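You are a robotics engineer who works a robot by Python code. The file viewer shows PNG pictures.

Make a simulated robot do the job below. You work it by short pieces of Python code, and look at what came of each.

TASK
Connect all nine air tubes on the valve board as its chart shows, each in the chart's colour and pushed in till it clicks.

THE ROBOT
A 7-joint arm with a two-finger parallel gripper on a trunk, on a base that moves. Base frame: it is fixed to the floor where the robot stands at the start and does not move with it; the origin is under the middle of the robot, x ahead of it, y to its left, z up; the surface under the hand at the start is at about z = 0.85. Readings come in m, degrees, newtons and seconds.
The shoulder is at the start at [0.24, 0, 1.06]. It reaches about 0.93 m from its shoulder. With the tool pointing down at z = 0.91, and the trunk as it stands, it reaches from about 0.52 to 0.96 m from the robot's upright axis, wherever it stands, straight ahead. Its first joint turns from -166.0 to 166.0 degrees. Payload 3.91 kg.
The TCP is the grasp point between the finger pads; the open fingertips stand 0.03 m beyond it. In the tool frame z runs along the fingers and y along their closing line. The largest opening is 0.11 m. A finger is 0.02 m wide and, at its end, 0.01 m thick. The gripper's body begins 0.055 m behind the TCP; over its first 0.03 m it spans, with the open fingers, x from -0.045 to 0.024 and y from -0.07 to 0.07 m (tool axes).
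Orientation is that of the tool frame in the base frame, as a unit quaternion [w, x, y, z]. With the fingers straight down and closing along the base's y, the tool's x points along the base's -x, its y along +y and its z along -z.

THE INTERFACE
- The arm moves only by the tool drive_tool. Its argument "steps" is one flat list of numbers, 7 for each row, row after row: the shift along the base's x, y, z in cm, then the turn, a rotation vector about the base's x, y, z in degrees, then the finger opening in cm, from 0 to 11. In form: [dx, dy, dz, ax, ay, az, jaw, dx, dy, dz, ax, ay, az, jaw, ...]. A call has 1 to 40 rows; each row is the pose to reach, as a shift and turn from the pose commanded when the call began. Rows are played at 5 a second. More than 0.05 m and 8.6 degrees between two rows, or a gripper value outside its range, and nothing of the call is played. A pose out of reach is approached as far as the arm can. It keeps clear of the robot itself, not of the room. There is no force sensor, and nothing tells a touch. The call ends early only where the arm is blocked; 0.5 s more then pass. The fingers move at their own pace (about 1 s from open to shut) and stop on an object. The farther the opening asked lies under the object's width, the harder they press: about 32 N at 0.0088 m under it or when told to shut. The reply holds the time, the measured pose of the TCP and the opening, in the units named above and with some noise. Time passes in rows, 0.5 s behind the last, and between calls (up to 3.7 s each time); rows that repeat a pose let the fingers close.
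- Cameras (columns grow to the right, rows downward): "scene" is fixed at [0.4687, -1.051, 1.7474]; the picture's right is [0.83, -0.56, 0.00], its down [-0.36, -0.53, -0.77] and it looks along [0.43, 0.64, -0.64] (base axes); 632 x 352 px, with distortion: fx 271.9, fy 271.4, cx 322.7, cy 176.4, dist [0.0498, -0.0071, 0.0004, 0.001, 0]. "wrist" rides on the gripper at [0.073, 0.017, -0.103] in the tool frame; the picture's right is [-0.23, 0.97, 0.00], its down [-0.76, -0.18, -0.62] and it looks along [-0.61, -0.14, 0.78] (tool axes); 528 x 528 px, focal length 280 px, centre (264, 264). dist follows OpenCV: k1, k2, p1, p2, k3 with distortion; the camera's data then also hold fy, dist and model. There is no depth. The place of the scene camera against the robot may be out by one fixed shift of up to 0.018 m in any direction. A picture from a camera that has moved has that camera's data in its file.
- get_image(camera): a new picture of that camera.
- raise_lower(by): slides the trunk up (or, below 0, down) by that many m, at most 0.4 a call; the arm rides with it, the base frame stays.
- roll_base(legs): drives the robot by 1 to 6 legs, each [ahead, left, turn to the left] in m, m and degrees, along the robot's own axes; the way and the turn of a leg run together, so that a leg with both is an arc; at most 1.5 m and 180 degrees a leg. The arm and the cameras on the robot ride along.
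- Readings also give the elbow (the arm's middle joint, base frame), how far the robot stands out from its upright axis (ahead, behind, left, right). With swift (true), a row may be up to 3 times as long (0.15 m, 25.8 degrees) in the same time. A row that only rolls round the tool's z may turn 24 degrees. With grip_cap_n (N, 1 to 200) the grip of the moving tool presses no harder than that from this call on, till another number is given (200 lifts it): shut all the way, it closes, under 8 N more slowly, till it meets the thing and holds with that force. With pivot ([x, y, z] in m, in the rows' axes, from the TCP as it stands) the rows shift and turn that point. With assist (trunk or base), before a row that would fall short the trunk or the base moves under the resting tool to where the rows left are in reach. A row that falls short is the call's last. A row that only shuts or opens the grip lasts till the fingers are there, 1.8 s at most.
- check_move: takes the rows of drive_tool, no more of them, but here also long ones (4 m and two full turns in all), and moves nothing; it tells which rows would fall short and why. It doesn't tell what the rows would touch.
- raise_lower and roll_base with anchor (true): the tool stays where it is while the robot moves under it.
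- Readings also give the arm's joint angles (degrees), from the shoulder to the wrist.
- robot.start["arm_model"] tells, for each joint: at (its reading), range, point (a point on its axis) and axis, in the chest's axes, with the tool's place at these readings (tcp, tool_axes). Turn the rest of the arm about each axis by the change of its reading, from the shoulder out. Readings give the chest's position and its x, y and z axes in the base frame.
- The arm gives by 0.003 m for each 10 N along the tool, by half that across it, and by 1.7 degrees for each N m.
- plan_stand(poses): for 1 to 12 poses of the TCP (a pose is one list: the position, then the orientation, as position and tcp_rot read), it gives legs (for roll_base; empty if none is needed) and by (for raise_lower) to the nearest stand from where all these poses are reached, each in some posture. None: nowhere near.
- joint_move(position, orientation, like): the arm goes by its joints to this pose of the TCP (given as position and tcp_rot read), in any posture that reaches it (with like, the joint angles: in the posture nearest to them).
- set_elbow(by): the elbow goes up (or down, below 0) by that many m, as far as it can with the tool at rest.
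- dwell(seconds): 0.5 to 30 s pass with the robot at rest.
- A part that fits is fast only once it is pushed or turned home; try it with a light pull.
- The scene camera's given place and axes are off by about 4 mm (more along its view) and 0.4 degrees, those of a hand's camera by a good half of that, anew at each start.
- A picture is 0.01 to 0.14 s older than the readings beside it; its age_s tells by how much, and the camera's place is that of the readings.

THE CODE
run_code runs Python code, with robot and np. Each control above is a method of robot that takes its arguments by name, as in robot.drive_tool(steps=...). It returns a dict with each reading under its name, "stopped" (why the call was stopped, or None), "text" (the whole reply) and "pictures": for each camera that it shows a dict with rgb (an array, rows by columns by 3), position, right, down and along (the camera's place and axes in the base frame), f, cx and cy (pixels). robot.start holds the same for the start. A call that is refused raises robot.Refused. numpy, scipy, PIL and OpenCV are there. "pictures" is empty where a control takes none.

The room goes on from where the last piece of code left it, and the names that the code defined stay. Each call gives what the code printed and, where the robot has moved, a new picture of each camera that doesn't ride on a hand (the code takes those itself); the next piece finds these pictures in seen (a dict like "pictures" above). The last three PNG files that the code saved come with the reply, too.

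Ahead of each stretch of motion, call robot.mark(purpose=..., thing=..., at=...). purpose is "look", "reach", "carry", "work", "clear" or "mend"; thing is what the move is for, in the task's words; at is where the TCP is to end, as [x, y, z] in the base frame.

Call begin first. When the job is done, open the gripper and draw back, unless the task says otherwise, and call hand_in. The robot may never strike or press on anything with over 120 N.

Request:
begin()

```text
The code runs in /workdir/runs/start0.
clock: 0.0
position: [0.5554, 0.0247, 1.1403]
tcp_rot: [0.0, 0.0, 1.0, 0.0]
opening: 0.1101
joint angles: [-70.3, 109.2, 51.9, 119.2, 52.5, 110.3, 117.4]
elbow: [0.3762, 0.3033, 1.1969]
trunk travel left (down, up): [-0.575, 0.107]
robot x, y, heading: [-0.0016, 0.0007, -0.2]
stands out: [0.604, 0.34, 0.371, 0.34]
chest position: [0.1396, 0.0003, 1.0607]
chest axes: [[1.0, 0.0, 0.0], [0.0, 1.0, 0.0], [0.0, 0.0, 1.0]]
at 0 s; pictures: scene
```

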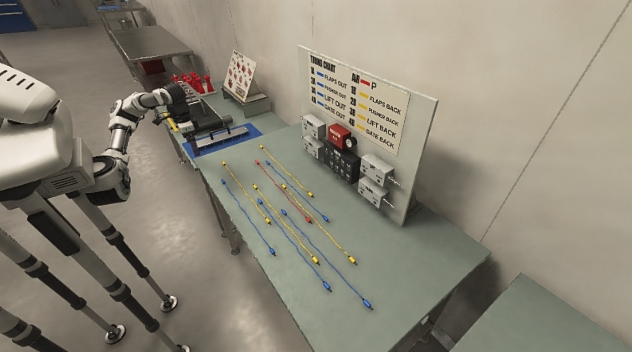

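```python
from PIL import Image
import cv2, json
print({k:(v if k!='pictures' else list(v)) for k,v in robot.start.items()})
s=robot.get_image(camera='scene'); w=robot.get_image(camera='wrist')
print(s['text']); print(w['text'])
S=s['pictures']['scene']; W=w['pictures']['wrist']
print({k:v for k,v in S.items() if k!='rgb'}); print({k:v for k,v in W.items() if k!='rgb'})
Image.fromarray(S['rgb'][30:330,180:500]).resize((1280,1200),Image.LANCZOS).save('s.png')
Image.fromarray(W['rgb']).resize((1056,1056),Image.LANCZOS).save('w.png')
```

```text
{'stopped': None, 'text': 'clock: 0.0\nposition: [0.5554, 0.0247, 1.1403]\ntcp_rot: [0.0, 0.0, 1.0, 0.0]\nopening: 0.1101\njoint angles: [-70.3, 109.2, 51.9, 119.2, 52.5, 110.3, 117.4]\nelbow: [0.3762, 0.3033, 1.1969]\ntrunk travel left (down, up): [-0.575, 0.107]\nrobot x, y, heading: [-0.0016, 0.0007, -0.2]\nstands out: [0.604, 0.34, 0.371, 0.34]\nchest position: [0.1396, 0.0003, 1.0607]\nchest axes: [[1.0, 0.0, 0.0], [0.0, 1.0, 0.0], [0.0, 0.0, 1.0]]', 'clock': 0.0, 'position': [0.5554, 0.0247, 1.1403], 'tcp_rot': [0.0, 0.0, 1.0, 0.0], 'opening': 0.1101, 'joint angles': [-70.3, 109.2, 51.9, 119.2, 52.5, 110.3, 117.4], 'elbow': [0.3762, 0.3033, 1.1969], 'trunk travel left (down, up)': [-0.575, 0.107], 'robot x, y, heading': [-0.0016, 0.0007, -0.2], 'stands out': [0.604, 0.34, 0.371, 0.34], 'chest position': [0.1396, 0.0003, 1.0607], 'chest axes': [[1.0, 0.0, 0.0], [0.0, 1.0, 0.0], [0.0, 0.0, 1.0]], 'pictures': ['scene', 'wrist'], 'arm_model': {'at': [-70.31, 109.21, 51.92, 119.22, 52.45, 110.34, 117.42], 'range': [[-164.0, 164.0], [-66.0, 124.0], [-147.0, 147.0], [2.0, 147.0], [-164.0, 164.0], [-115.0, 115.0], [-172.0, 172.0]], 'point': [[0.1, 0.0, 0.1], [0.1, 0.0, 0.0], [0.1344, 0.096, 0.0355], [0.2383, 0.304, 0.139], [0.3094, 0.2276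, 0.1992], [0.4151, 0.0239, 0.2843], [0.4151, 0.0239, 0.2143]], 'axis': [[0.0, 0.0, -1.0], [0.9415, -0.3369, 0.0], [0.3181, 0.8891, 0.329], [0.6679, 0.036, -0.7434], [0.4319, -0.8322, 0.3477], [0.8876, 0.4606, 0.0001], [0.0001, 0.0, -1.0]], 'slides': [False, False, False, False, False, False, False], 'tcp': [0.4151, 0.0239, 0.0793], 'tool_axes': [[-1.0, -0.0002, -0.0001], [-0.0002, 1.0, 0.0], [0.0001, 0.0, -1.0]]}}
taken
taken
{'position': array([ 0.4687, -1.051 ,  1.7474]), 'right': array([ 0.8314, -0.5557,  0.    ]), 'down': array([-0.3564, -0.5332, -0.7672]), 'along': array([ 0.4264,  0.6379, -0.6414]), 'f': 271.9, 'cx': 322.7, 'cy': 176.4, 'fy': 271.4, 'dist': array([ 0.0498, -0.0071,  0.0004,  0.001 ,  0.    ]), 'model': 'radial', 'age_s': 0.113}
{'position': array([0.4822, 0.0424, 1.242 ]), 'right': array([2.264e-01, 9.740e-01, 8.000e-04]), 'down': array([ 0.7617, -0.1775,  0.6231]), 'along': array([ 0.6071, -0.1405, -0.7821]), 'f': 279.9, 'cx': 264.0, 'cy': 264.0, 'age_s': 0.115}
at 0 s; pictures: s.png, w.png
```

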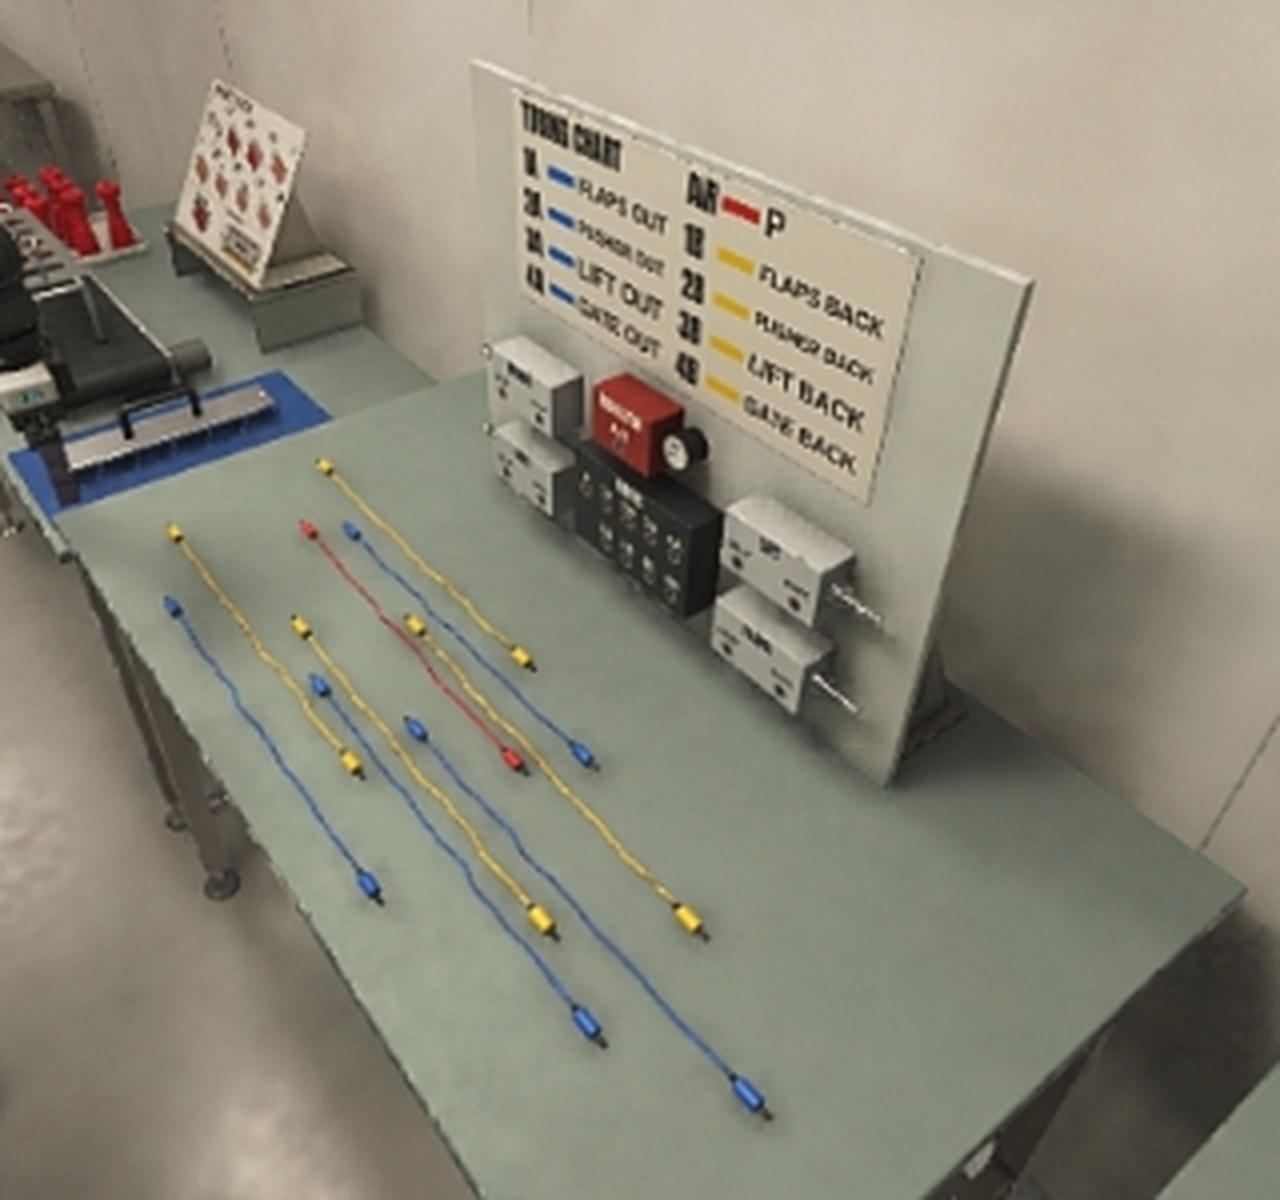

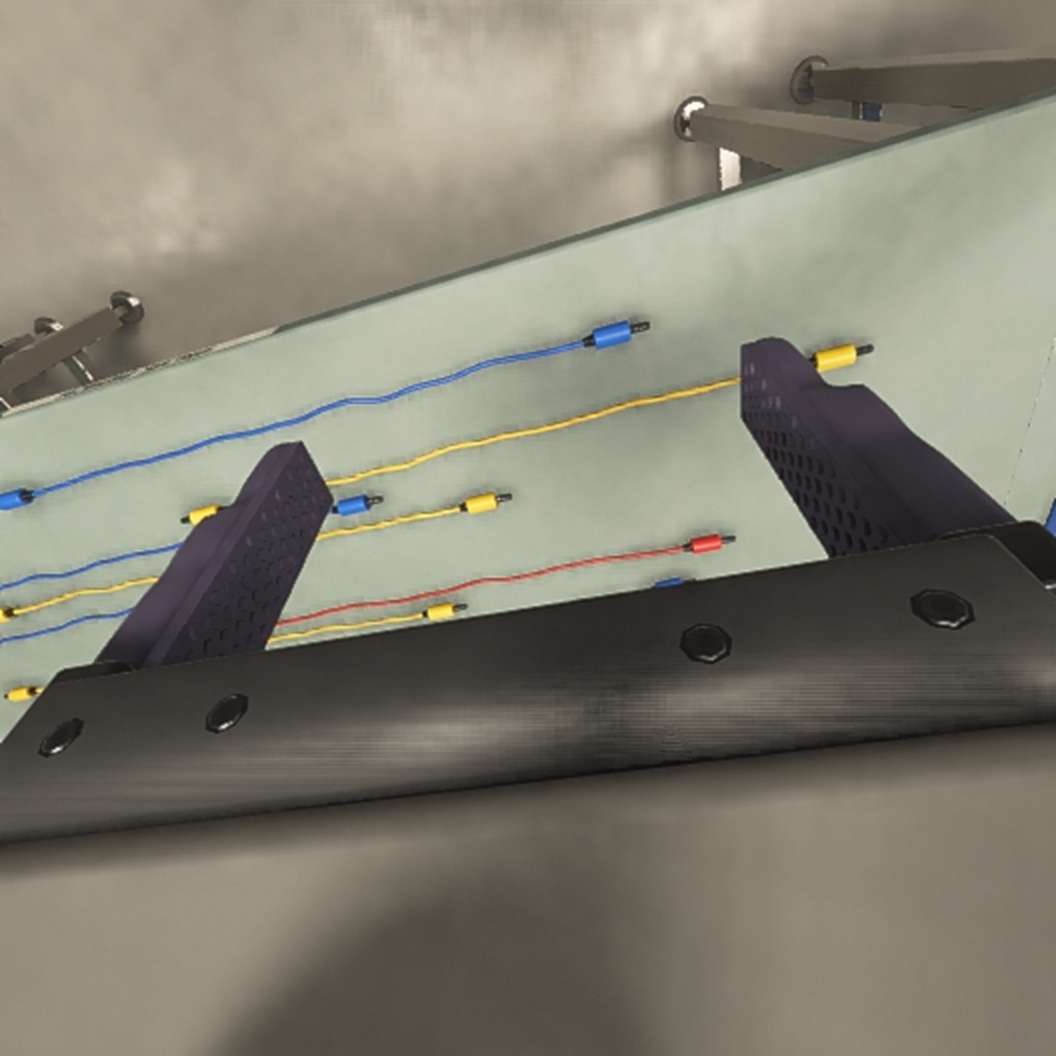

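```python
from scipy.spatial.transform import Rotation as Rot
def ray(P,u,v):
    if 'dist' in P:
        K=np.array([[P['f'],0,P['cx']],[0,P.get('fy',P['f']),P['cy']],[0,0,1]])
        x,y=cv2.undistortPoints(np.array([[[u,v]]],float),K,np.array(P['dist']))[0,0]
    else:
        x=(u-P['cx'])/P['f']; y=(v-P['cy'])/P['f']
    d=np.array(P['along'])+x*np.array(P['right'])+y*np.array(P['down'])
    return d/np.linalg.norm(d)
def onplane(P,u,v,ax,val):
    d=ray(P,u,v); o=np.array(P['position']); return o+d*(val-o[ax])/d[ax]
def proj(P,X):
    X=np.atleast_2d(X)-np.array(P['position'])
    c=np.stack([X@P['right'],X@P['down'],X@P['along']],1)
    x=c[:,0]/c[:,2]; y=c[:,1]/c[:,2]
    if 'dist' in P:
        k1,k2,p1,p2,k3=P['dist']; r2=x*x+y*y; f=1+k1*r2+k2*r2*r2+k3*r2**3
        x,y=x*f+2*p1*x*y+p2*(r2+2*x*x), y*f+p1*(r2+2*y*y)+2*p2*x*y
    return np.stack([P['cx']+P['f']*x,P['cy']+P.get('fy',P['f'])*y],1)
def tri(obs):
    A=np.zeros((3,3));b=np.zeros(3)
    for P,u,v in obs:
        d=ray(P,u,v);M=np.eye(3)-np.outer(d,d);A+=M;b+=M@np.array(P['position'])
    X=np.linalg.solve(A,b)
    return X,[np.round(proj(P,X)[0]-[u,v],1) for P,u,v in obs]
def grab(cam,n=4):
    ims=[]
    for i in range(n):
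        P=robot.get_image(camera=cam)['pictures'][cam]; ims.append(P)
    Q=dict(ims[-1]); Q['rgb']=np.mean([p['rgb'].astype(float) for p in ims],0).round().astype(np.uint8)
    for k in ['position','right','down','along']: Q[k]=np.mean([p[k] for p in ims],0)
    return Q
def crop(P,x0,y0,x1,y1,sc,name,grid=0,pts=None,gamma=1.0):
    from PIL import ImageDraw
    a=P['rgb'][y0:y1,x0:x1]
    if gamma!=1: a=(255*(a/255.)**gamma).astype(np.uint8)
    im=Image.fromarray(a).resize((int((x1-x0)*sc),int((y1-y0)*sc)),Image.BICUBIC)
    d=ImageDraw.Draw(im)
    if grid:
        for x in range((x0//grid+1)*grid,x1,grid):
            d.line([((x-x0+.5)*sc,0),((x-x0+.5)*sc,8)],fill=(255,0,255)); d.text(((x-x0+.5)*sc+2,8),str(x),fill=(255,0,255))
        for y in range((y0//grid+1)*grid,y1,grid):
            d.line([(0,(y-y0+.5)*sc),(8,(y-y0+.5)*sc)],fill=(255,0,255)); d.text((10,(y-y0+.5)*sc-5),str(y),fill=(255,0,255))
    if pts is not None:
        for u,v in pts:
            X=(u-x0+.5)*sc;Y=(v-y0+.5)*sc
            d.line([(X-4,Y),(X+4,Y)],fill=(0,255,0));d.line([(X,Y-4),(X,Y+4)],fill=(0,255,0))
    if name: im.save(name)
    return im
S0=grab('scene',12); W0=grab('wrist',6)
crop(S0,290,105,410,225,10,'s.png',10,gamma=0.7)
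crop(S0,295,45,420,165,9,'s2.png',10)
ends={'B1':[(173,605),(369,884)],'Y1':[(175,533),(351,763)],'B2':[(320,686),(587,1023)],'Y2':[(301,627),(541,918)],'B3':[(416,729),(748,1093)],'R':[(308,530),(513,759)],'Y3':[(416,624),(688,918)],'B4':[(352,533),(583,753)],'Y4':[(324,466),(523,657)]}
E={}
for k,v in ends.items():
    E[k]=[onplane(S0,180+a/4-.5,30+b/4-.5,2,0.858) for a,b in v]
    print(k,np.round(E[k],3).tolist(), round(np.linalg.norm(E[k][0]-E[k][1]),3))
for nm,(a,b),(c,d) in [('B1a',(173,605),(613,334)),('Y1a',(175,533),(836,357)),('B2a',(320,686),(352,505)),('Y2a',(301,627),(482,502)),('Ra',(308,530),(706,543)),('Y3a',(416,624),(440,611)),('B1b',(369,884),(10,500))]:
    print(nm,tri([(S0,180+a/4-.5,30+b/4-.5),(W0,c/2-.5,d/2-.5)]))
for p in [(890,787),(1245,888),(478,1198),(60,518)]:
    print(onplane(S0,180+p[0]/4-.5,30+p[1]/4-.5,2,0.85))
```

```text
B1 [[0.628, 0.082, 0.858], [0.651, -0.426, 0.858]] 0.509
Y1 [[0.678, 0.227, 0.858], [0.701, -0.278, 0.858]] 0.506
B2 [[0.721, -0.152, 0.858], [0.746, -0.658, 0.858]] 0.506
Y2 [[0.743, -0.045, 0.858], [0.768, -0.55, 0.858]] 0.506
B3 [[0.781, -0.273, 0.858], [0.822, -0.779, 0.858]] 0.508
R [[0.829, 0.135, 0.858], [0.847, -0.369, 0.858]] 0.505
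Y3 [[0.862, -0.118, 0.858], [0.882, -0.625, 0.858]] 0.508
B4 [[0.876, 0.096, 0.858], [0.914, -0.404, 0.858]] 0.501
Y4 [[0.911, 0.268, 0.858], [0.94, -0.24, 0.858]] 0.51
B1a (array([0.62429511, 0.06789807, 0.86836507]), [array([-0.2,  0.2]), array([0.3, 1.1])])
Y1a (array([0.67546003, 0.21623994, 0.86528814]), [array([-0.1,  0.1]), array([0.2, 0.5])])
B2a (array([ 0.71676315, -0.16192196,  0.86714832]), [array([-0.2,  0.2]), array([0.4, 0.8])])
Y2a (array([ 0.7385059 , -0.05611697,  0.86707655]), [array([-0.2,  0.3]), array([0.4, 0.9])])
Ra (array([0.82472775, 0.12252704, 0.86675766]), [array([-0. ,  0.1]), array([0.2, 0.3])])
Y3a (array([ 0.85427834, -0.13120348,  0.86880957]), [array([-0.2,  0.4]), array([0.5, 1.2])])
B1b (array([ 0.64809369, -0.43336597,  0.86731105]), [array([-0.3,  0.2]), array([0.5, 0.7])])
[ 1.16031754 -0.61497485  0.85      ]
[ 1.34858122 -0.88425649  0.85      ]
[ 0.60118985 -0.72229594  0.85      ]
[0.56054807 0.35942627 0.85      ]
at 0 s; pictures: s.png, s2.png
```

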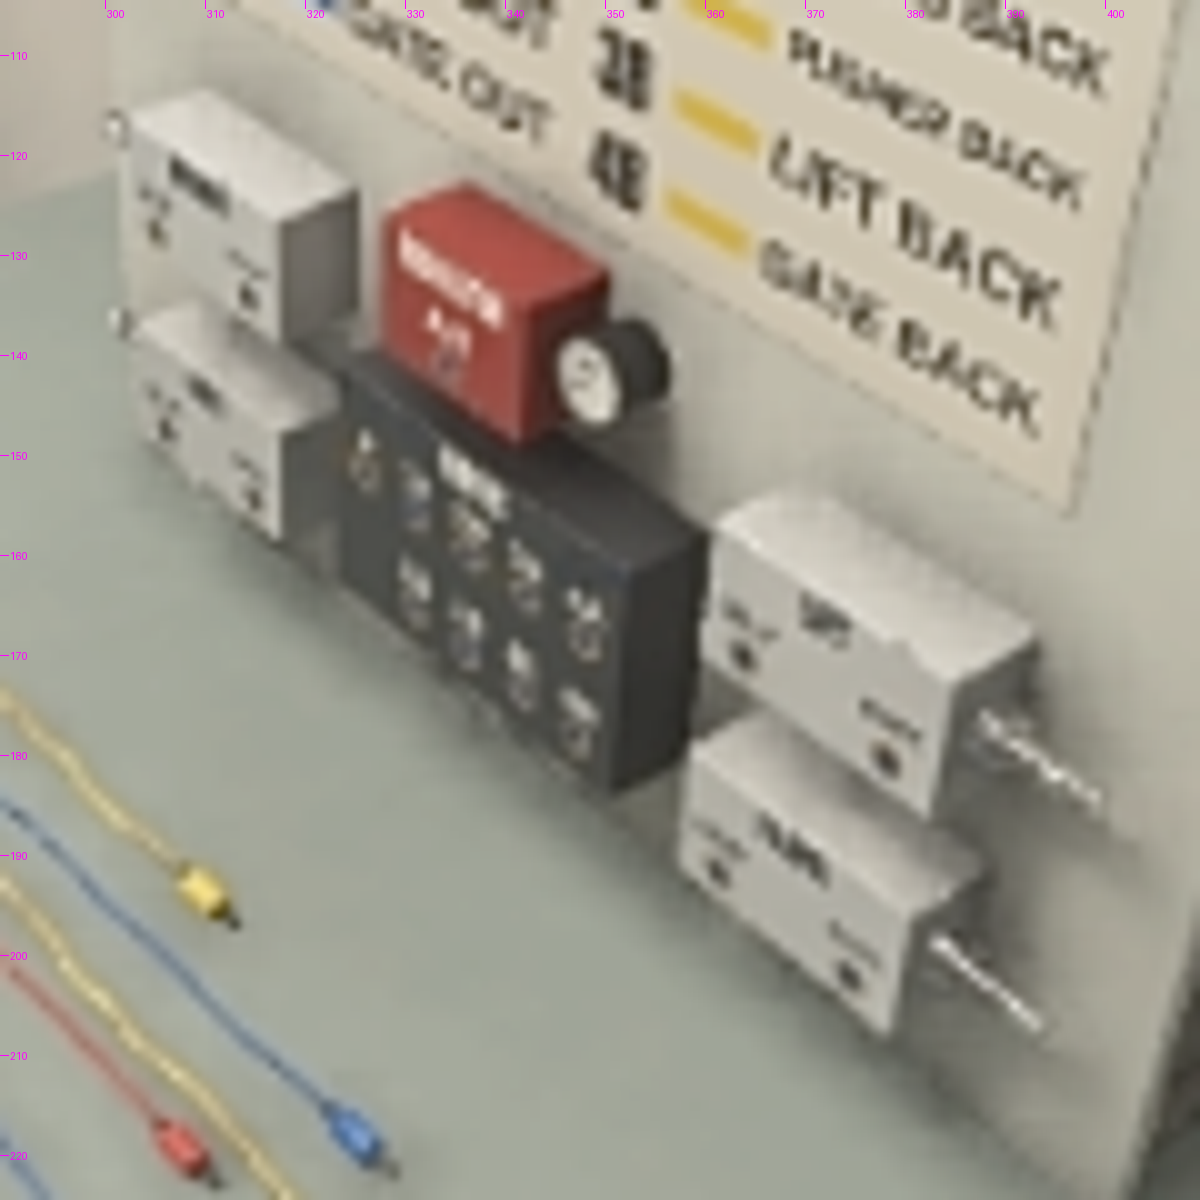

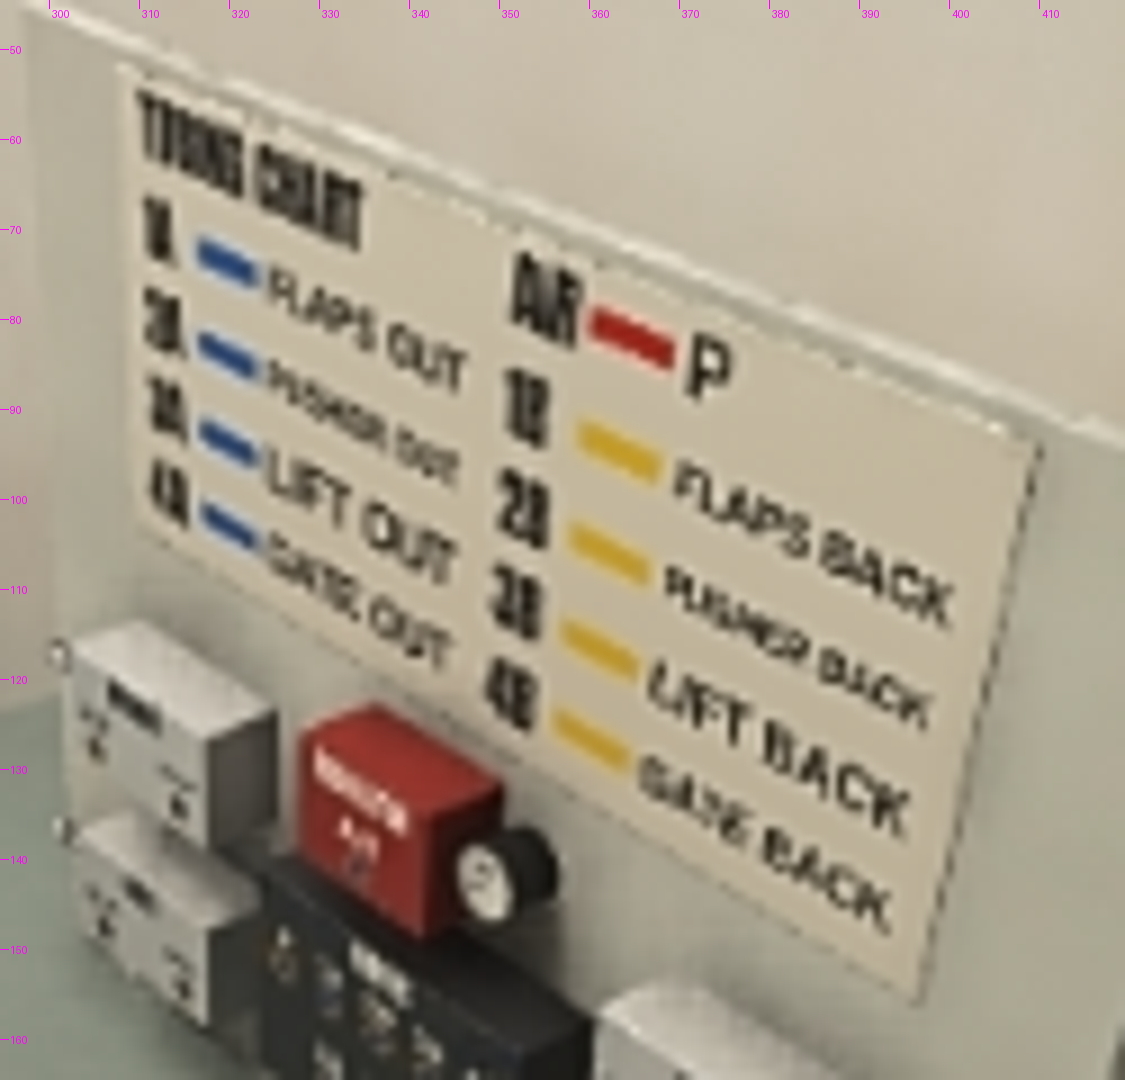

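```python
crop(W0,280,150,450,200,7,'w.png',10)
crop(S0,90,70,220,170,9,'s.png',10,gamma=0.7)
# board bottom edge / port estimates for assumed face planes
ports={'PUo':(305.3,127.3),'PUb':(314,133.7),'GAo':(305.6,147),'GAb':(314.7,153.8),'AIR':(334,140.8),'P':(325.5,151.3),'1A':(331,155.5),'2A':(336.5,159.5),'3A':(342,164),'4A':(348,168.3),'1B':(330.7,165),'2B':(335.7,169.3),'3B':(341.3,173.5),'4B':(347,178),'LIo':(363.5,169.6),'LIb':(377.6,180),'FLo':(360.7,191.2),'FLb':(374,201.3)}
for k,(u,v) in ports.items(): print(k,np.round(onplane(S0,u,v,0,1.085),3))
for p in [(890,787),(1245,888),(478,1198),(60,518),(440,385),(950,690),(300,920)]:
    print(p,onplane(S0,180+p[0]/4-.5,30+p[1]/4-.5,2,0.858))
print(onplane(S0,180+1030/4,30+280/4,0,1.155),onplane(S0,180+472/4,30+62/4,0,1.125))
```

```text
PUo [1.085 0.033 1.039]
PUb [ 1.085 -0.051  1.043]
GAo [1.085 0.04  0.914]
GAb [ 1.085 -0.053  0.923]
AIR [ 1.085 -0.22   1.091]
P [ 1.085 -0.153  0.996]
1A [ 1.085 -0.2    0.998]
2A [ 1.085 -0.244  1.002]
3A [ 1.085 -0.286  1.002]
4A [ 1.085 -0.329  1.006]
1B [ 1.085 -0.199  0.941]
2B [ 1.085 -0.24   0.942]
3B [ 1.085 -0.285  0.946]
4B [ 1.085 -0.328  0.949]
LIo [ 1.085 -0.426  1.063]
LIb [ 1.085 -0.508  1.066]
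FLo [ 1.085 -0.425  0.942]
FLb [ 1.085 -0.508  0.95 ]
(890, 787) [ 1.15415202 -0.61886185  0.858     ]
(1245, 888) [ 1.3407374  -0.88574295  0.858     ]
(478, 1198) [ 0.60000875 -0.72522622  0.858     ]
(60, 518) [0.55972928 0.34685282 0.858     ]
(440, 385) [1.16707749 0.38516338 0.858     ]
(950, 690) [ 1.31576016 -0.5563583   0.858     ]
(300, 920) [ 0.58150335 -0.42626668  0.858     ]
[ 1.155      -0.61446185  1.41048088] [1.125      0.13487029 1.40105909]
at 0 s; pictures: w.png, s.png
```

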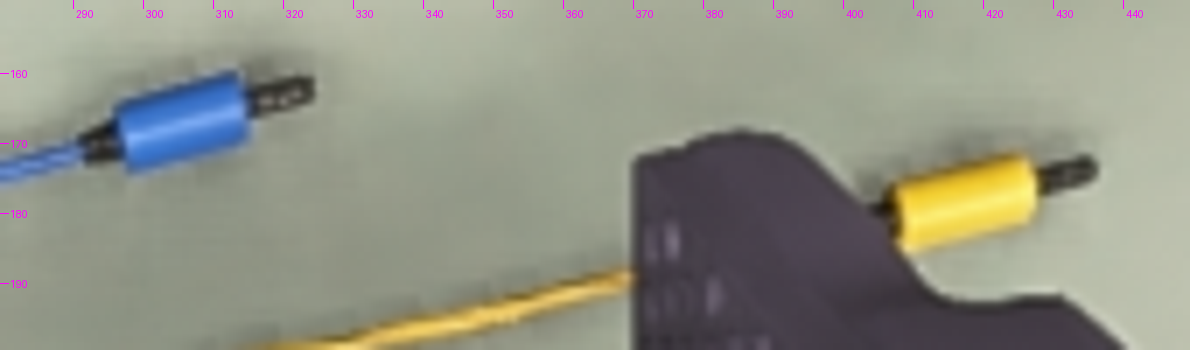

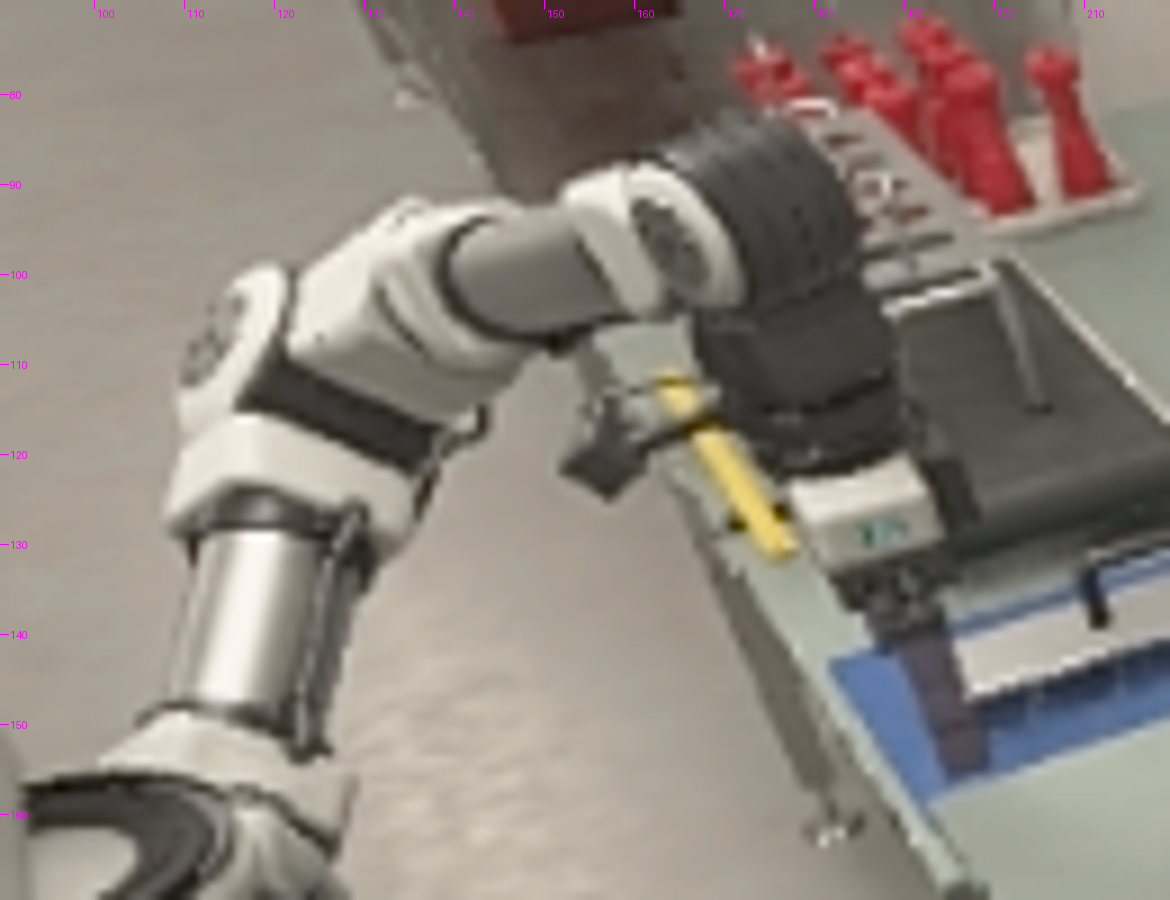

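```python
AM=robot.start['arm_model']
q0=np.array(AM['at']); PT=np.array(AM['point']); AX=np.array(AM['axis']); AX/=np.linalg.norm(AX,axis=1)[:,None]; RNG=np.array(AM['range'])
T0=np.array(AM['tcp']); R0=np.array(AM['tool_axes']).T
def fk(q,chest=np.zeros(3),Rc=np.eye(3)):
    R=np.eye(3);t=np.zeros(3);pts=[]
    for i in range(7):
        pts.append(R@PT[i]+t)
        Ri=Rot.from_rotvec(AX[i]*np.radians(q[i]-q0[i])).as_matrix()
        t=R@(PT[i]-Ri@PT[i])+t; R=R@Ri
    return Rc@(R@T0+t)+chest, Rc@R@R0, np.array(pts)@Rc.T+chest
TILT=32.
def toolR(yaw,tilt=None):
    if tilt is None: tilt=TILT
    Rd=np.array([[-1,0,0],[0,1,0],[0,0,-1.]])
    return Rot.from_euler('z',yaw,degrees=True).as_matrix()@Rot.from_euler('y',-tilt,degrees=True).as_matrix()@Rd
def quat(R):
    x,y,z,w=Rot.from_matrix(R).as_quat(); return [w,x,y,z]
def q2R(q): return Rot.from_quat([q[1],q[2],q[3],q[0]]).as_matrix()
print(toolR(0))
from scipy.optimize import least_squares
def ik(p,R,qi,chest,w=0.0005):
    def f(q):
        a,b,_=fk(q,chest)
        return np.r_[(a-p)*10,Rot.from_matrix(b@R.T).as_rotvec(),w*(q-qi)*0.1]
    r=least_squares(f,np.clip(qi,RNG[:,0]+1.1,RNG[:,1]-1.1),bounds=(RNG[:,0]+1,RNG[:,1]-1))
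    return r.x,np.linalg.norm(r.fun[:6])
print(np.linalg.norm(PT[3]-PT[1]),np.linalg.norm(PT[5]-PT[3]))
poses=[]
for k in ['GAo','FLb','AIR','LIb','PUo']:
    p=onplane(S0,*ports[k],0,1.085)+[-0.025,0,0.024]; poses.append(list(p)+quat(toolR(2)))
for k,i in [('Y4',1),('B1',1),('Y1',1),('B3',0),('Y2',0)]:
    poses.append(list(E[k][i]+[0,0,0.033])+quat(toolR(92 if i==0 else -88)))
poses.append([0.92,0.13,0.89]+quat(toolR(92)));poses.append([0.85,-0.68,0.89]+quat(toolR(-88)))
print(robot.plan_stand(poses=[[float(x) for x in p] for p in poses])['text'])
for bx,by,bz in [(0.15,-0.25,1.06),(0.2,-0.25,1.06),(0.2,-0.25,1.16)]:
    ch=np.array([bx+0.14,by,bz]); print(bx,by,bz)
    for p in poses:
        q,e=ik(np.array(p[:3]),q2R(p[3:]),q0,ch); print(np.round(p[:3],2),np.round(q),round(e,3),np.round(fk(q,ch)[2][3],2))
```

```text
[[-0.8480481   0.          0.52991926]
 [ 0.          1.          0.        ]
 [-0.52991926  0.         -0.8480481 ]]
0.3617511437438726 0.36169923970061096
legs: [[0.225, -0.3, 0.0], [0.0, 0.0, 30.0]]
by: 0.1
0.15 -0.25 1.06
[1.06 0.04 0.94] [-62.  91.  83.  69.  97.  65. 169.] 0.0 [0.59 0.05 1.07]
[ 1.06 -0.51  0.97] [-11. 100.  90.  71. 109.  79. 115.] 0.0 [ 0.74 -0.22  1.12]
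[ 1.06 -0.22  1.11] [-44. 109.  78.  77.  94.  81. 142.] 0.0 [ 0.66 -0.04  1.18]
[ 1.06 -0.51  1.09] [ -8. 110.  87.  62. 101.  84. 123.] 0.0 [ 0.73 -0.24  1.18]
[1.06 0.03 1.06] [-59. 101.  78.  63.  90.  74. 171.] 0.01 [0.6  0.03 1.14]
[ 0.94 -0.24  0.89] [-37. 123. 146.  83. 163. -61. 113.] 0.252 [ 0.66 -0.07  1.23]
[ 0.65 -0.43  0.89] [-54.  85.  85. 146.  90.  70. 171.] 0.14 [0.63 0.02 1.03]
[ 0.7  -0.28  0.89] [-75.  90.  84. 146.  90.  76. 171.] 0.537 [0.52 0.09 1.06]
[ 0.78 -0.27  0.89] [-41. 103.  96. 121.  88. 110.  10.] 0.0 [ 0.68 -0.04  1.13]
[ 0.74 -0.04  0.89] [-80.  97.  92. 130. 107. 109.  41.] 0.0 [0.49 0.1  1.1 ]
[0.92 0.13 0.89] [-66.  96.  97.  79. 114.  93.  75.] 0.0 [0.57 0.06 1.09]
[ 0.85 -0.68  0.89] [-10. 101. 100.  97.  90.  46. 171.] 0.179 [ 0.75 -0.22  1.12]
0.2 -0.25 1.06
[1.06 0.04 0.94] [-70.  90.  82.  82.  99.  67. 165.] 0.0 [0.6  0.08 1.06]
[ 1.06 -0.51  0.97] [-16. 101.  89.  84. 110.  82. 107.] 0.0 [ 0.79 -0.19  1.13]
[ 1.06 -0.22  1.11] [-51. 109.  74.  90.  93.  82. 136.] 0.0 [ 0.68 -0.01  1.18]
[ 1.06 -0.51  1.09] [-14. 111.  85.  76. 100.  87. 114.] 0.0 [ 0.77 -0.21  1.19]
[1.06 0.03 1.06] [-67.  99.  74.  77.  92.  76. 167.] 0.0 [0.61 0.06 1.13]
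[ 0.94 -0.24  0.89] [-66. 123. 118. 125. 116.   4. 171.] 0.595 [0.59 0.02 1.24]
[ 0.65 -0.43  0.89] [-44.  51.  71. 146.  90. 107. 171.] 0.278 [ 0.67 -0.08  0.84]
[ 0.7  -0.28  0.89] [-68.  55.  68. 146.  84. 114. 171.] 0.506 [0.58 0.02 0.86]
[ 0.78 -0.27  0.89] [-43. 106.  97. 130.  84. 106.   4.] 0.0 [ 0.72 -0.04  1.16]
[ 0.74 -0.04  0.89] [-87.  96.  91. 138. 106. 110.  39.] 0.0 [0.5  0.11 1.1 ]
[0.92 0.13 0.89] [-75.  96.  95.  91. 114.  95.  72.] 0.0 [0.57 0.09 1.09]
[ 0.85 -0.68  0.89] [-11.  98.  96. 103.  90.  50. 171.] 0.087 [ 0.8  -0.21  1.11]
0.2 -0.25 1.16
[1.06 0.04 0.94] [-71.  83.  89.  82. 105.  59. 164.] 0.0 [0.59 0.08 1.12]
[ 1.06 -0.51  0.97] [-16.  91.  93.  86. 119.  78. 104.] 0.0 [ 0.8  -0.19  1.17]
[ 1.06 -0.22  1.11] [-53. 100.  80.  97. 103.  77. 131.] 0.0 [0.68 0.01 1.23]
[ 1.06 -0.51  1.09] [-15. 102.  88.  84. 108.  83. 108.] 0.0 [ 0.79 -0.19  1.24]
[1.06 0.03 1.06] [-70.  92.  81.  83.  98.  69. 164.] 0.0 [0.6  0.08 1.18]
[ 0.94 -0.24  0.89] [-42. 123. 146. 103. 163. -32. 122.] 0.136 [ 0.69 -0.05  1.33]
[ 0.65 -0.43  0.89] [-35. 123. 130. 146.  98.   8. 171.] 0.188 [ 0.71 -0.09  1.34]
[ 0.7  -0.28  0.89] [-69. 123. 137. 146. 163.  -4. 140.] 0.192 [0.57 0.04 1.33]
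[ 0.78 -0.27  0.89] [-43.  85. 104. 128. 104. 114.   2.] 0.0 [ 0.72 -0.03  1.12]
[ 0.74 -0.04  0.89] [-86.  85. 106. 136. 124. 108.  38.] 0.0 [0.5  0.1  1.12]
[0.92 0.13 0.89] [-74.  87. 101.  89. 123.  90.  69.] 0.0 [0.58 0.08 1.14]
[ 0.85 -0.68  0.89] [ -6. 101. 114. 100.  90.  32. 171.] 0.059 [ 0.8  -0.24  1.21]
at 0 s; pictures: scene
```

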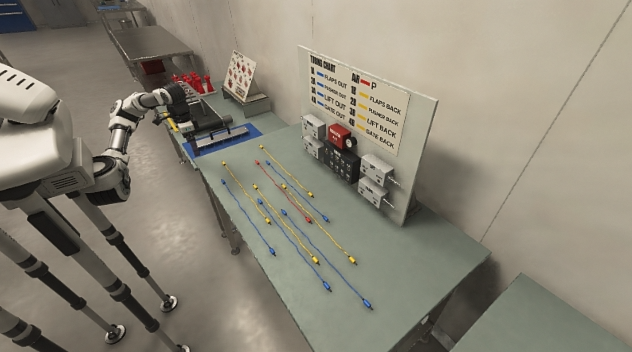

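```python
def ik2(p,R,qi,chest,w=0.02):
    mid=RNG.mean(1); half=(RNG[:,1]-RNG[:,0])/2
    def f(q):
        a,b,_=fk(q,chest)
        return np.r_[(a-p)*30,3*Rot.from_matrix(b@R.T).as_rotvec(),w*((q-mid)/half)**3]
    r=least_squares(f,np.clip(qi,RNG[:,0]+1.1,RNG[:,1]-1.1),bounds=(RNG[:,0]+1,RNG[:,1]-1))
    return r.x,np.linalg.norm(r.fun[:6])
qf=np.array([-40,100,95,95,-70,-80,-60.])
poses=[]
for k in ['GAo','FLb','AIR','LIb','PUo']:
    p=onplane(S0,*ports[k],0,1.085)+[-0.025,0,0.024]; poses.append((k,p,2))
for k in E:
    poses.append((k+'l',E[k][0]+[0,-0.02,0.033],92))
for k in ['B1','Y1','B3','Y4']:
    poses.append((k+'r',E[k][1]+[0,0.01,0.033],-88))
poses+= [('d1',np.array([0.72,-0.3,0.89]),-170),('d2',np.array([0.8,-0.5,0.89]),-130)]
for bx,by,bz in [(0.15,-0.28,1.06),(0.15,-0.28,1.16),(0.19,-0.33,1.16)]:
    ch=np.array([bx+0.14,by,bz]); print(bx,by,bz)
    for k,p,y in poses:
        qi=qf.copy(); qi[6]-=y
        q,e=ik2(p,toolR(y),qi,ch); print(k,np.round(p,2),np.round(q),round(e,3),np.round(fk(q,ch)[2][3],2))
```

```text
0.15 -0.28 1.06
GAo [1.06 0.04 0.94] [-59.  82.  68.  65. -71. -74.  -3.] 0.0 [0.6  0.01 1.02]
FLb [ 1.06 -0.51  0.97] [-15.  92.  79.  75. -61. -86. -61.] 0.0 [ 0.75 -0.22  1.08]
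AIR [ 1.06 -0.22  1.11] [-43.  99.  66.  77. -75. -89. -34.] 0.0 [ 0.67 -0.06  1.13]
LIb [ 1.06 -0.51  1.09] [-11. 100.  72.  67. -65. -93. -54.] 0.0 [ 0.74 -0.25  1.13]
PUo [1.06 0.03 1.06] [-55.  93.  62.  58. -75. -83.  -2.] 0.0 [ 0.62 -0.    1.09]
B1l [0.63 0.06 0.89] [-112.  100.   93.  136.  -66.  -95. -117.] 0.0 [0.29 0.06 1.12]
Y1l [0.68 0.21 0.89] [-107.   94.   92.  108.  -61.  -89.  -95.] 0.0 [0.32 0.07 1.08]
B2l [ 0.72 -0.17  0.89] [ -67.  108.   97.  136.  -87. -102. -159.] 0.0 [0.56 0.02 1.17]
Y2l [ 0.74 -0.06  0.89] [ -81.  105.   96.  129.  -77. -100. -140.] 0.0 [0.48 0.06 1.15]
B3l [ 0.78 -0.29  0.89] [ -42.  109.  101.  122.  -95. -103. -168.] 0.0 [ 0.67 -0.08  1.17]
Rl [0.83 0.11 0.89] [ -81.   97.   95.   98.  -66.  -94. -108.] 0.0 [0.48 0.07 1.1 ]
Y3l [ 0.86 -0.14  0.89] [ -57.  105.  100.  109.  -81. -101. -141.] 0.0 [ 0.61 -0.    1.14]
B4l [0.88 0.08 0.89] [ -73.   97.   96.   93.  -67.  -95. -111.] 0.0 [0.53 0.05 1.1 ]
Y4l [0.91 0.25 0.89] [-66.  87.  84.  55. -52. -88. -80.] 0.0 [0.57 0.03 1.05]
B1r [ 0.65 -0.42  0.89] [-66.  74.  84. 146. -95. -76.  10.] 0.248 [0.56 0.02 0.97]
Y1r [ 0.7  -0.27  0.89] [ -89.   80.   85.  137. -108.  -76.   42.] 0.0 [0.43 0.08 1.  ]
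B3r [ 0.82 -0.77  0.89] [ -0.  77.  76.  87. -79. -71.   5.] 0.0 [ 0.74 -0.31  0.99]
Y4r [ 0.94 -0.23  0.89] [ -59.   81.   80.   88. -108.  -84.   60.] 0.0 [0.6  0.01 1.01]
d1 [ 0.72 -0.3   0.89] [ -58.   95.   92.  117. -123.  -98.  111.] 0.0 [0.61 0.01 1.09]
d2 [ 0.8  -0.5   0.89] [ -36.   82.   83.  104. -112.  -83.   62.] 0.0 [ 0.7  -0.1   1.01]
0.15 -0.28 1.16
GAo [1.06 0.04 0.94] [-60.  73.  70.  65. -64. -68.  -2.] 0.0 [0.59 0.   1.06]
FLb [ 1.06 -0.51  0.97] [-16.  83.  83.  77. -53. -80. -64.] 0.0 [ 0.74 -0.22  1.12]
AIR [ 1.06 -0.22  1.11] [-47.  92.  73.  85. -70. -82. -38.] 0.0 [ 0.66 -0.04  1.18]
LIb [ 1.06 -0.51  1.09] [-14.  93.  78.  74. -62. -87. -60.] 0.0 [ 0.75 -0.22  1.19]
PUo [1.06 0.03 1.06] [-59.  84.  67.  65. -72. -76.  -4.] 0.0 [0.6  0.01 1.14]
B1l [0.63 0.06 0.89] [-109.   91.  108.  134.  -50.  -92. -120.] 0.0 [0.3  0.07 1.16]
Y1l [0.68 0.21 0.89] [-106.   84.  100.  106.  -49.  -85.  -97.] 0.0 [0.32 0.07 1.12]
B2l [ 0.72 -0.17  0.89] [ -63.   98.  111.  134.  -72. -100. -164.] 0.0 [0.58 0.03 1.19]
Y2l [ 0.74 -0.06  0.89] [ -78.   95.  109.  127.  -63.  -98. -143.] 0.0 [0.5  0.06 1.18]
B3l [ 0.78 -0.29  0.89] [ -41.   93.  107.  119.  -79. -105. -171.] 0.0 [ 0.68 -0.07  1.17]
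Rl [0.83 0.11 0.89] [ -81.   87.  101.   96.  -55.  -90. -110.] 0.0 [0.48 0.07 1.13]
Y3l [ 0.86 -0.14  0.89] [ -55.   95.  108.  107.  -71.  -98. -145.] 0.0 [ 0.62 -0.    1.18]
B4l [0.88 0.08 0.89] [ -72.   87.  101.   91.  -57.  -91. -114.] 0.0 [0.53 0.05 1.14]
Y4l [0.91 0.25 0.89] [-64.  76.  80.  52. -42. -83. -80.] 0.0 [0.57 0.02 1.08]
B1r [ 0.65 -0.42  0.89] [-72.  72. 106. 146. -75. -65.  14.] 0.028 [0.53 0.03 1.04]
Y1r [ 0.7  -0.27  0.89] [-92.  74. 101. 134. -94. -70.  48.] 0.0 [0.41 0.07 1.06]
B3r [ 0.82 -0.77  0.89] [ -0.  67.  78.  85. -70. -67.   9.] 0.0 [ 0.72 -0.31  1.03]
Y4r [ 0.94 -0.23  0.89] [ -60.   73.   85.   86. -101.  -79.   65.] 0.0 [ 0.59 -0.    1.05]
d1 [ 0.72 -0.3   0.89] [ -57.   88.  103.  115. -112.  -91.  114.] 0.0 [0.62 0.   1.14]
d2 [ 0.8  -0.5   0.89] [ -36.   74.   91.  102. -103.  -79.   67.] 0.0 [ 0.69 -0.1   1.06]
0.19 -0.33 1.16
GAo [1.06 0.04 0.94] [-67.  72.  70.  67. -67. -68.   3.] 0.0 [ 0.6  -0.03  1.06]
FLb [ 1.06 -0.51  0.97] [-26.  85.  86.  92. -55. -81. -68.] 0.0 [ 0.77 -0.2   1.13]
AIR [ 1.06 -0.22  1.11] [-57.  91.  72.  93. -73. -82. -37.] 0.0 [ 0.65 -0.05  1.18]
LIb [ 1.06 -0.51  1.09] [-25.  94.  79.  89. -65. -87. -65.] 0.0 [ 0.77 -0.21  1.19]
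PUo [1.06 0.03 1.06] [-66.  84.  68.  67. -75. -76.  -0.] 0.0 [ 0.61 -0.02  1.14]
B1l [0.63 0.06 0.89] [-120.   89.  106.  131.  -48.  -88. -109.] 0.0 [ 0.28 -0.    1.14]
Y1l [0.68 0.21 0.89] [-112.   81.   97.  102.  -48.  -83.  -87.] 0.0 [0.33 0.01 1.1 ]
B2l [ 0.72 -0.17  0.89] [ -76.   97.  112.  140.  -65. -101. -158.] 0.0 [0.55 0.01 1.19]
Y2l [ 0.74 -0.06  0.89] [ -89.   94.  108.  130.  -58.  -96. -136.] 0.0 [0.47 0.03 1.17]
B3l [ 0.78 -0.29  0.89] [ -50.   95.  109.  129.  -77. -103. -171.] 0.0 [ 0.68 -0.07  1.18]
Rl [0.83 0.11 0.89] [ -88.   85.   99.   96.  -53.  -88. -104.] 0.0 [0.48 0.03 1.12]
Y3l [ 0.86 -0.14  0.89] [ -66.   94.  108.  114.  -67.  -97. -142.] 0.0 [ 0.61 -0.02  1.18]
B4l [0.88 0.08 0.89] [ -80.   86.  100.   93.  -55.  -90. -108.] 0.0 [0.53 0.02 1.13]
Y4l [0.91 0.25 0.89] [-69.  75.  77.  50. -39. -81. -74.] 0.0 [ 0.59 -0.02  1.07]
B1r [ 0.65 -0.42  0.89] [-86.  70. 108. 146. -88. -71.  32.] 0.53 [0.49 0.   1.03]
Y1r [ 0.7  -0.27  0.89] [-103.   77.  103.  137.  -98.  -72.   58.] 0.0 [0.38 0.02 1.07]
B3r [ 0.82 -0.77  0.89] [-10.  67.  84. 100. -69. -67.   2.] 0.0 [ 0.76 -0.31  1.02]
Y4r [ 0.94 -0.23  0.89] [ -69.   73.   88.   91. -103.  -80.   68.] 0.0 [ 0.59 -0.02  1.06]
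d1 [ 0.72 -0.3   0.89] [ -67.   90.  105.  122. -110.  -91.  117.] 0.0 [ 0.6  -0.01  1.15]
d2 [ 0.8  -0.5   0.89] [ -47.   75.   95.  113. -103.  -78.   67.] 0.0 [ 0.69 -0.1   1.06]
at 0 s; pictures: none, as the robot has not moved
```

```python
robot.mark(purpose='reach',thing='yellow tube',at=[0.937,-0.235,0.89])
r=robot.roll_base(legs=[[0.155,-0.29,0]]); print(r['text'])
r=robot.raise_lower(by=0.1); print(r['text'])
ch=np.array(r['chest position']); Rc=np.array(r['chest axes']).T
TILT=31.
pT=np.array([0.82,-0.19,1.10])
qi=qf.copy(); qi[6]=50
q,e=ik2(pT,toolR(-60),qi,ch); print(q,e)
Wa=grab('wrist',3); crop(Wa,0,0,528,528,2,'w.png',50)
```

```text
clock: 3.0
position: [0.7087, -0.2653, 1.139]
tcp_rot: [0.0, -0.001, 1.0, 0.0]
opening: 0.1101
joint angles: [-70.3, 109.2, 51.9, 119.2, 52.5, 110.4, 117.4]
elbow: [0.5326, 0.0143, 1.1985]
trunk travel left (down, up): [-0.575, 0.107]
robot x, y, heading: [0.1526, -0.2898, -0.1]
stands out: [0.604, 0.34, 0.371, 0.34]
chest position: [0.2929, -0.2902, 1.061]
chest axes: [[1.0, 0.0016, 0.0002], [-0.0016, 1.0, -0.0005], [-0.0002, 0.0005, 1.0]]
clock: 4.8
position: [0.7091, -0.265, 1.2388]
tcp_rot: [0.0, -0.001, 1.0, 0.0]
opening: 0.1101
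joint angles: [-70.2, 109.0, 52.0, 119.4, 52.6, 110.3, 117.3]
elbow: [0.5324, 0.0143, 1.2984]
trunk travel left (down, up): [-0.675, 0.007]
robot x, y, heading: [0.1528, -0.2901, -0.1]
stands out: [0.604, 0.34, 0.371, 0.34]
chest position: [0.2947, -0.2901, 1.161]
chest axes: [[1.0, 0.0015, -0.0002], [-0.0015, 1.0, 0.0], [0.0002, 0.0, 1.0]]
[ -83.3054095    86.23054558   69.51850368  117.41341047 -109.19440078
  -81.63127839   24.14698395] 3.0705137573382175e-05
at 5 s; pictures: scene, w.png
```

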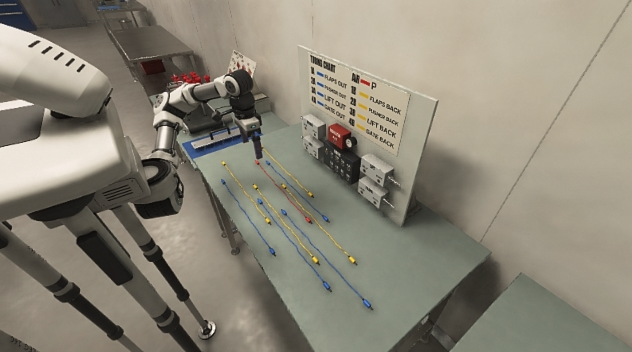

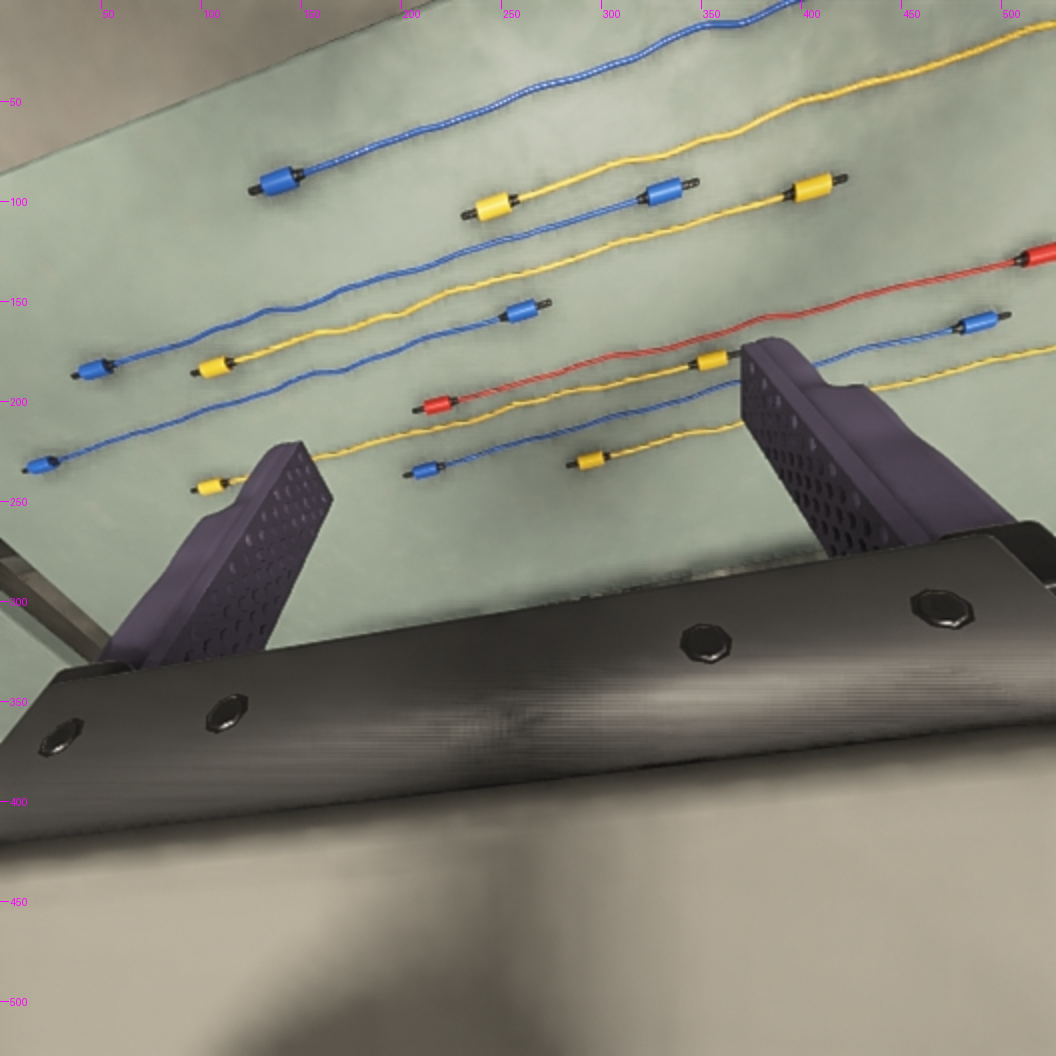

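```python
pT=np.array([0.85,-0.24,1.14])
qi=qf.copy(); qi[6]=-40
q,e=ik2(pT,toolR(5),qi,ch); print(q,e)
try:
    r=robot.joint_move(position=[float(x) for x in pT],orientation=[float(x) for x in quat(toolR(5))],like=[float(x) for x in q]); print(r['text'])
    Wb=grab('wrist',5); 
    im=crop(Wb,0,60,528,380,2.5,None).rotate(180); im.save('w.png')
except robot.Refused as ex: print(ex)
```

```text
[-71.34016017  98.55174503  67.71548416 126.89699637 -82.89786535
 -87.90851597 -61.94938695] 6.201289238725131e-05
clock: 10.3
position: [0.8515, -0.2403, 1.14]
tcp_rot: [0.267, -0.042, 0.963, 0.012]
opening: 0.1101
joint angles: [-71.9, 100.6, 68.8, 126.9, -83.7, -85.8, -62.4]
elbow: [0.5317, 0.0324, 1.2428]
trunk travel left (down, up): [-0.675, 0.007]
robot x, y, heading: [0.1527, -0.2901, -0.1]
stands out: [0.725, 0.34, 0.391, 0.34]
chest position: [0.2941, -0.2908, 1.1622]
chest axes: [[1.0, 0.0015, 0.0], [-0.0015, 1.0, 0.0], [0.0, 0.0, 1.0]]
at 10 s; pictures: scene, w.png
```

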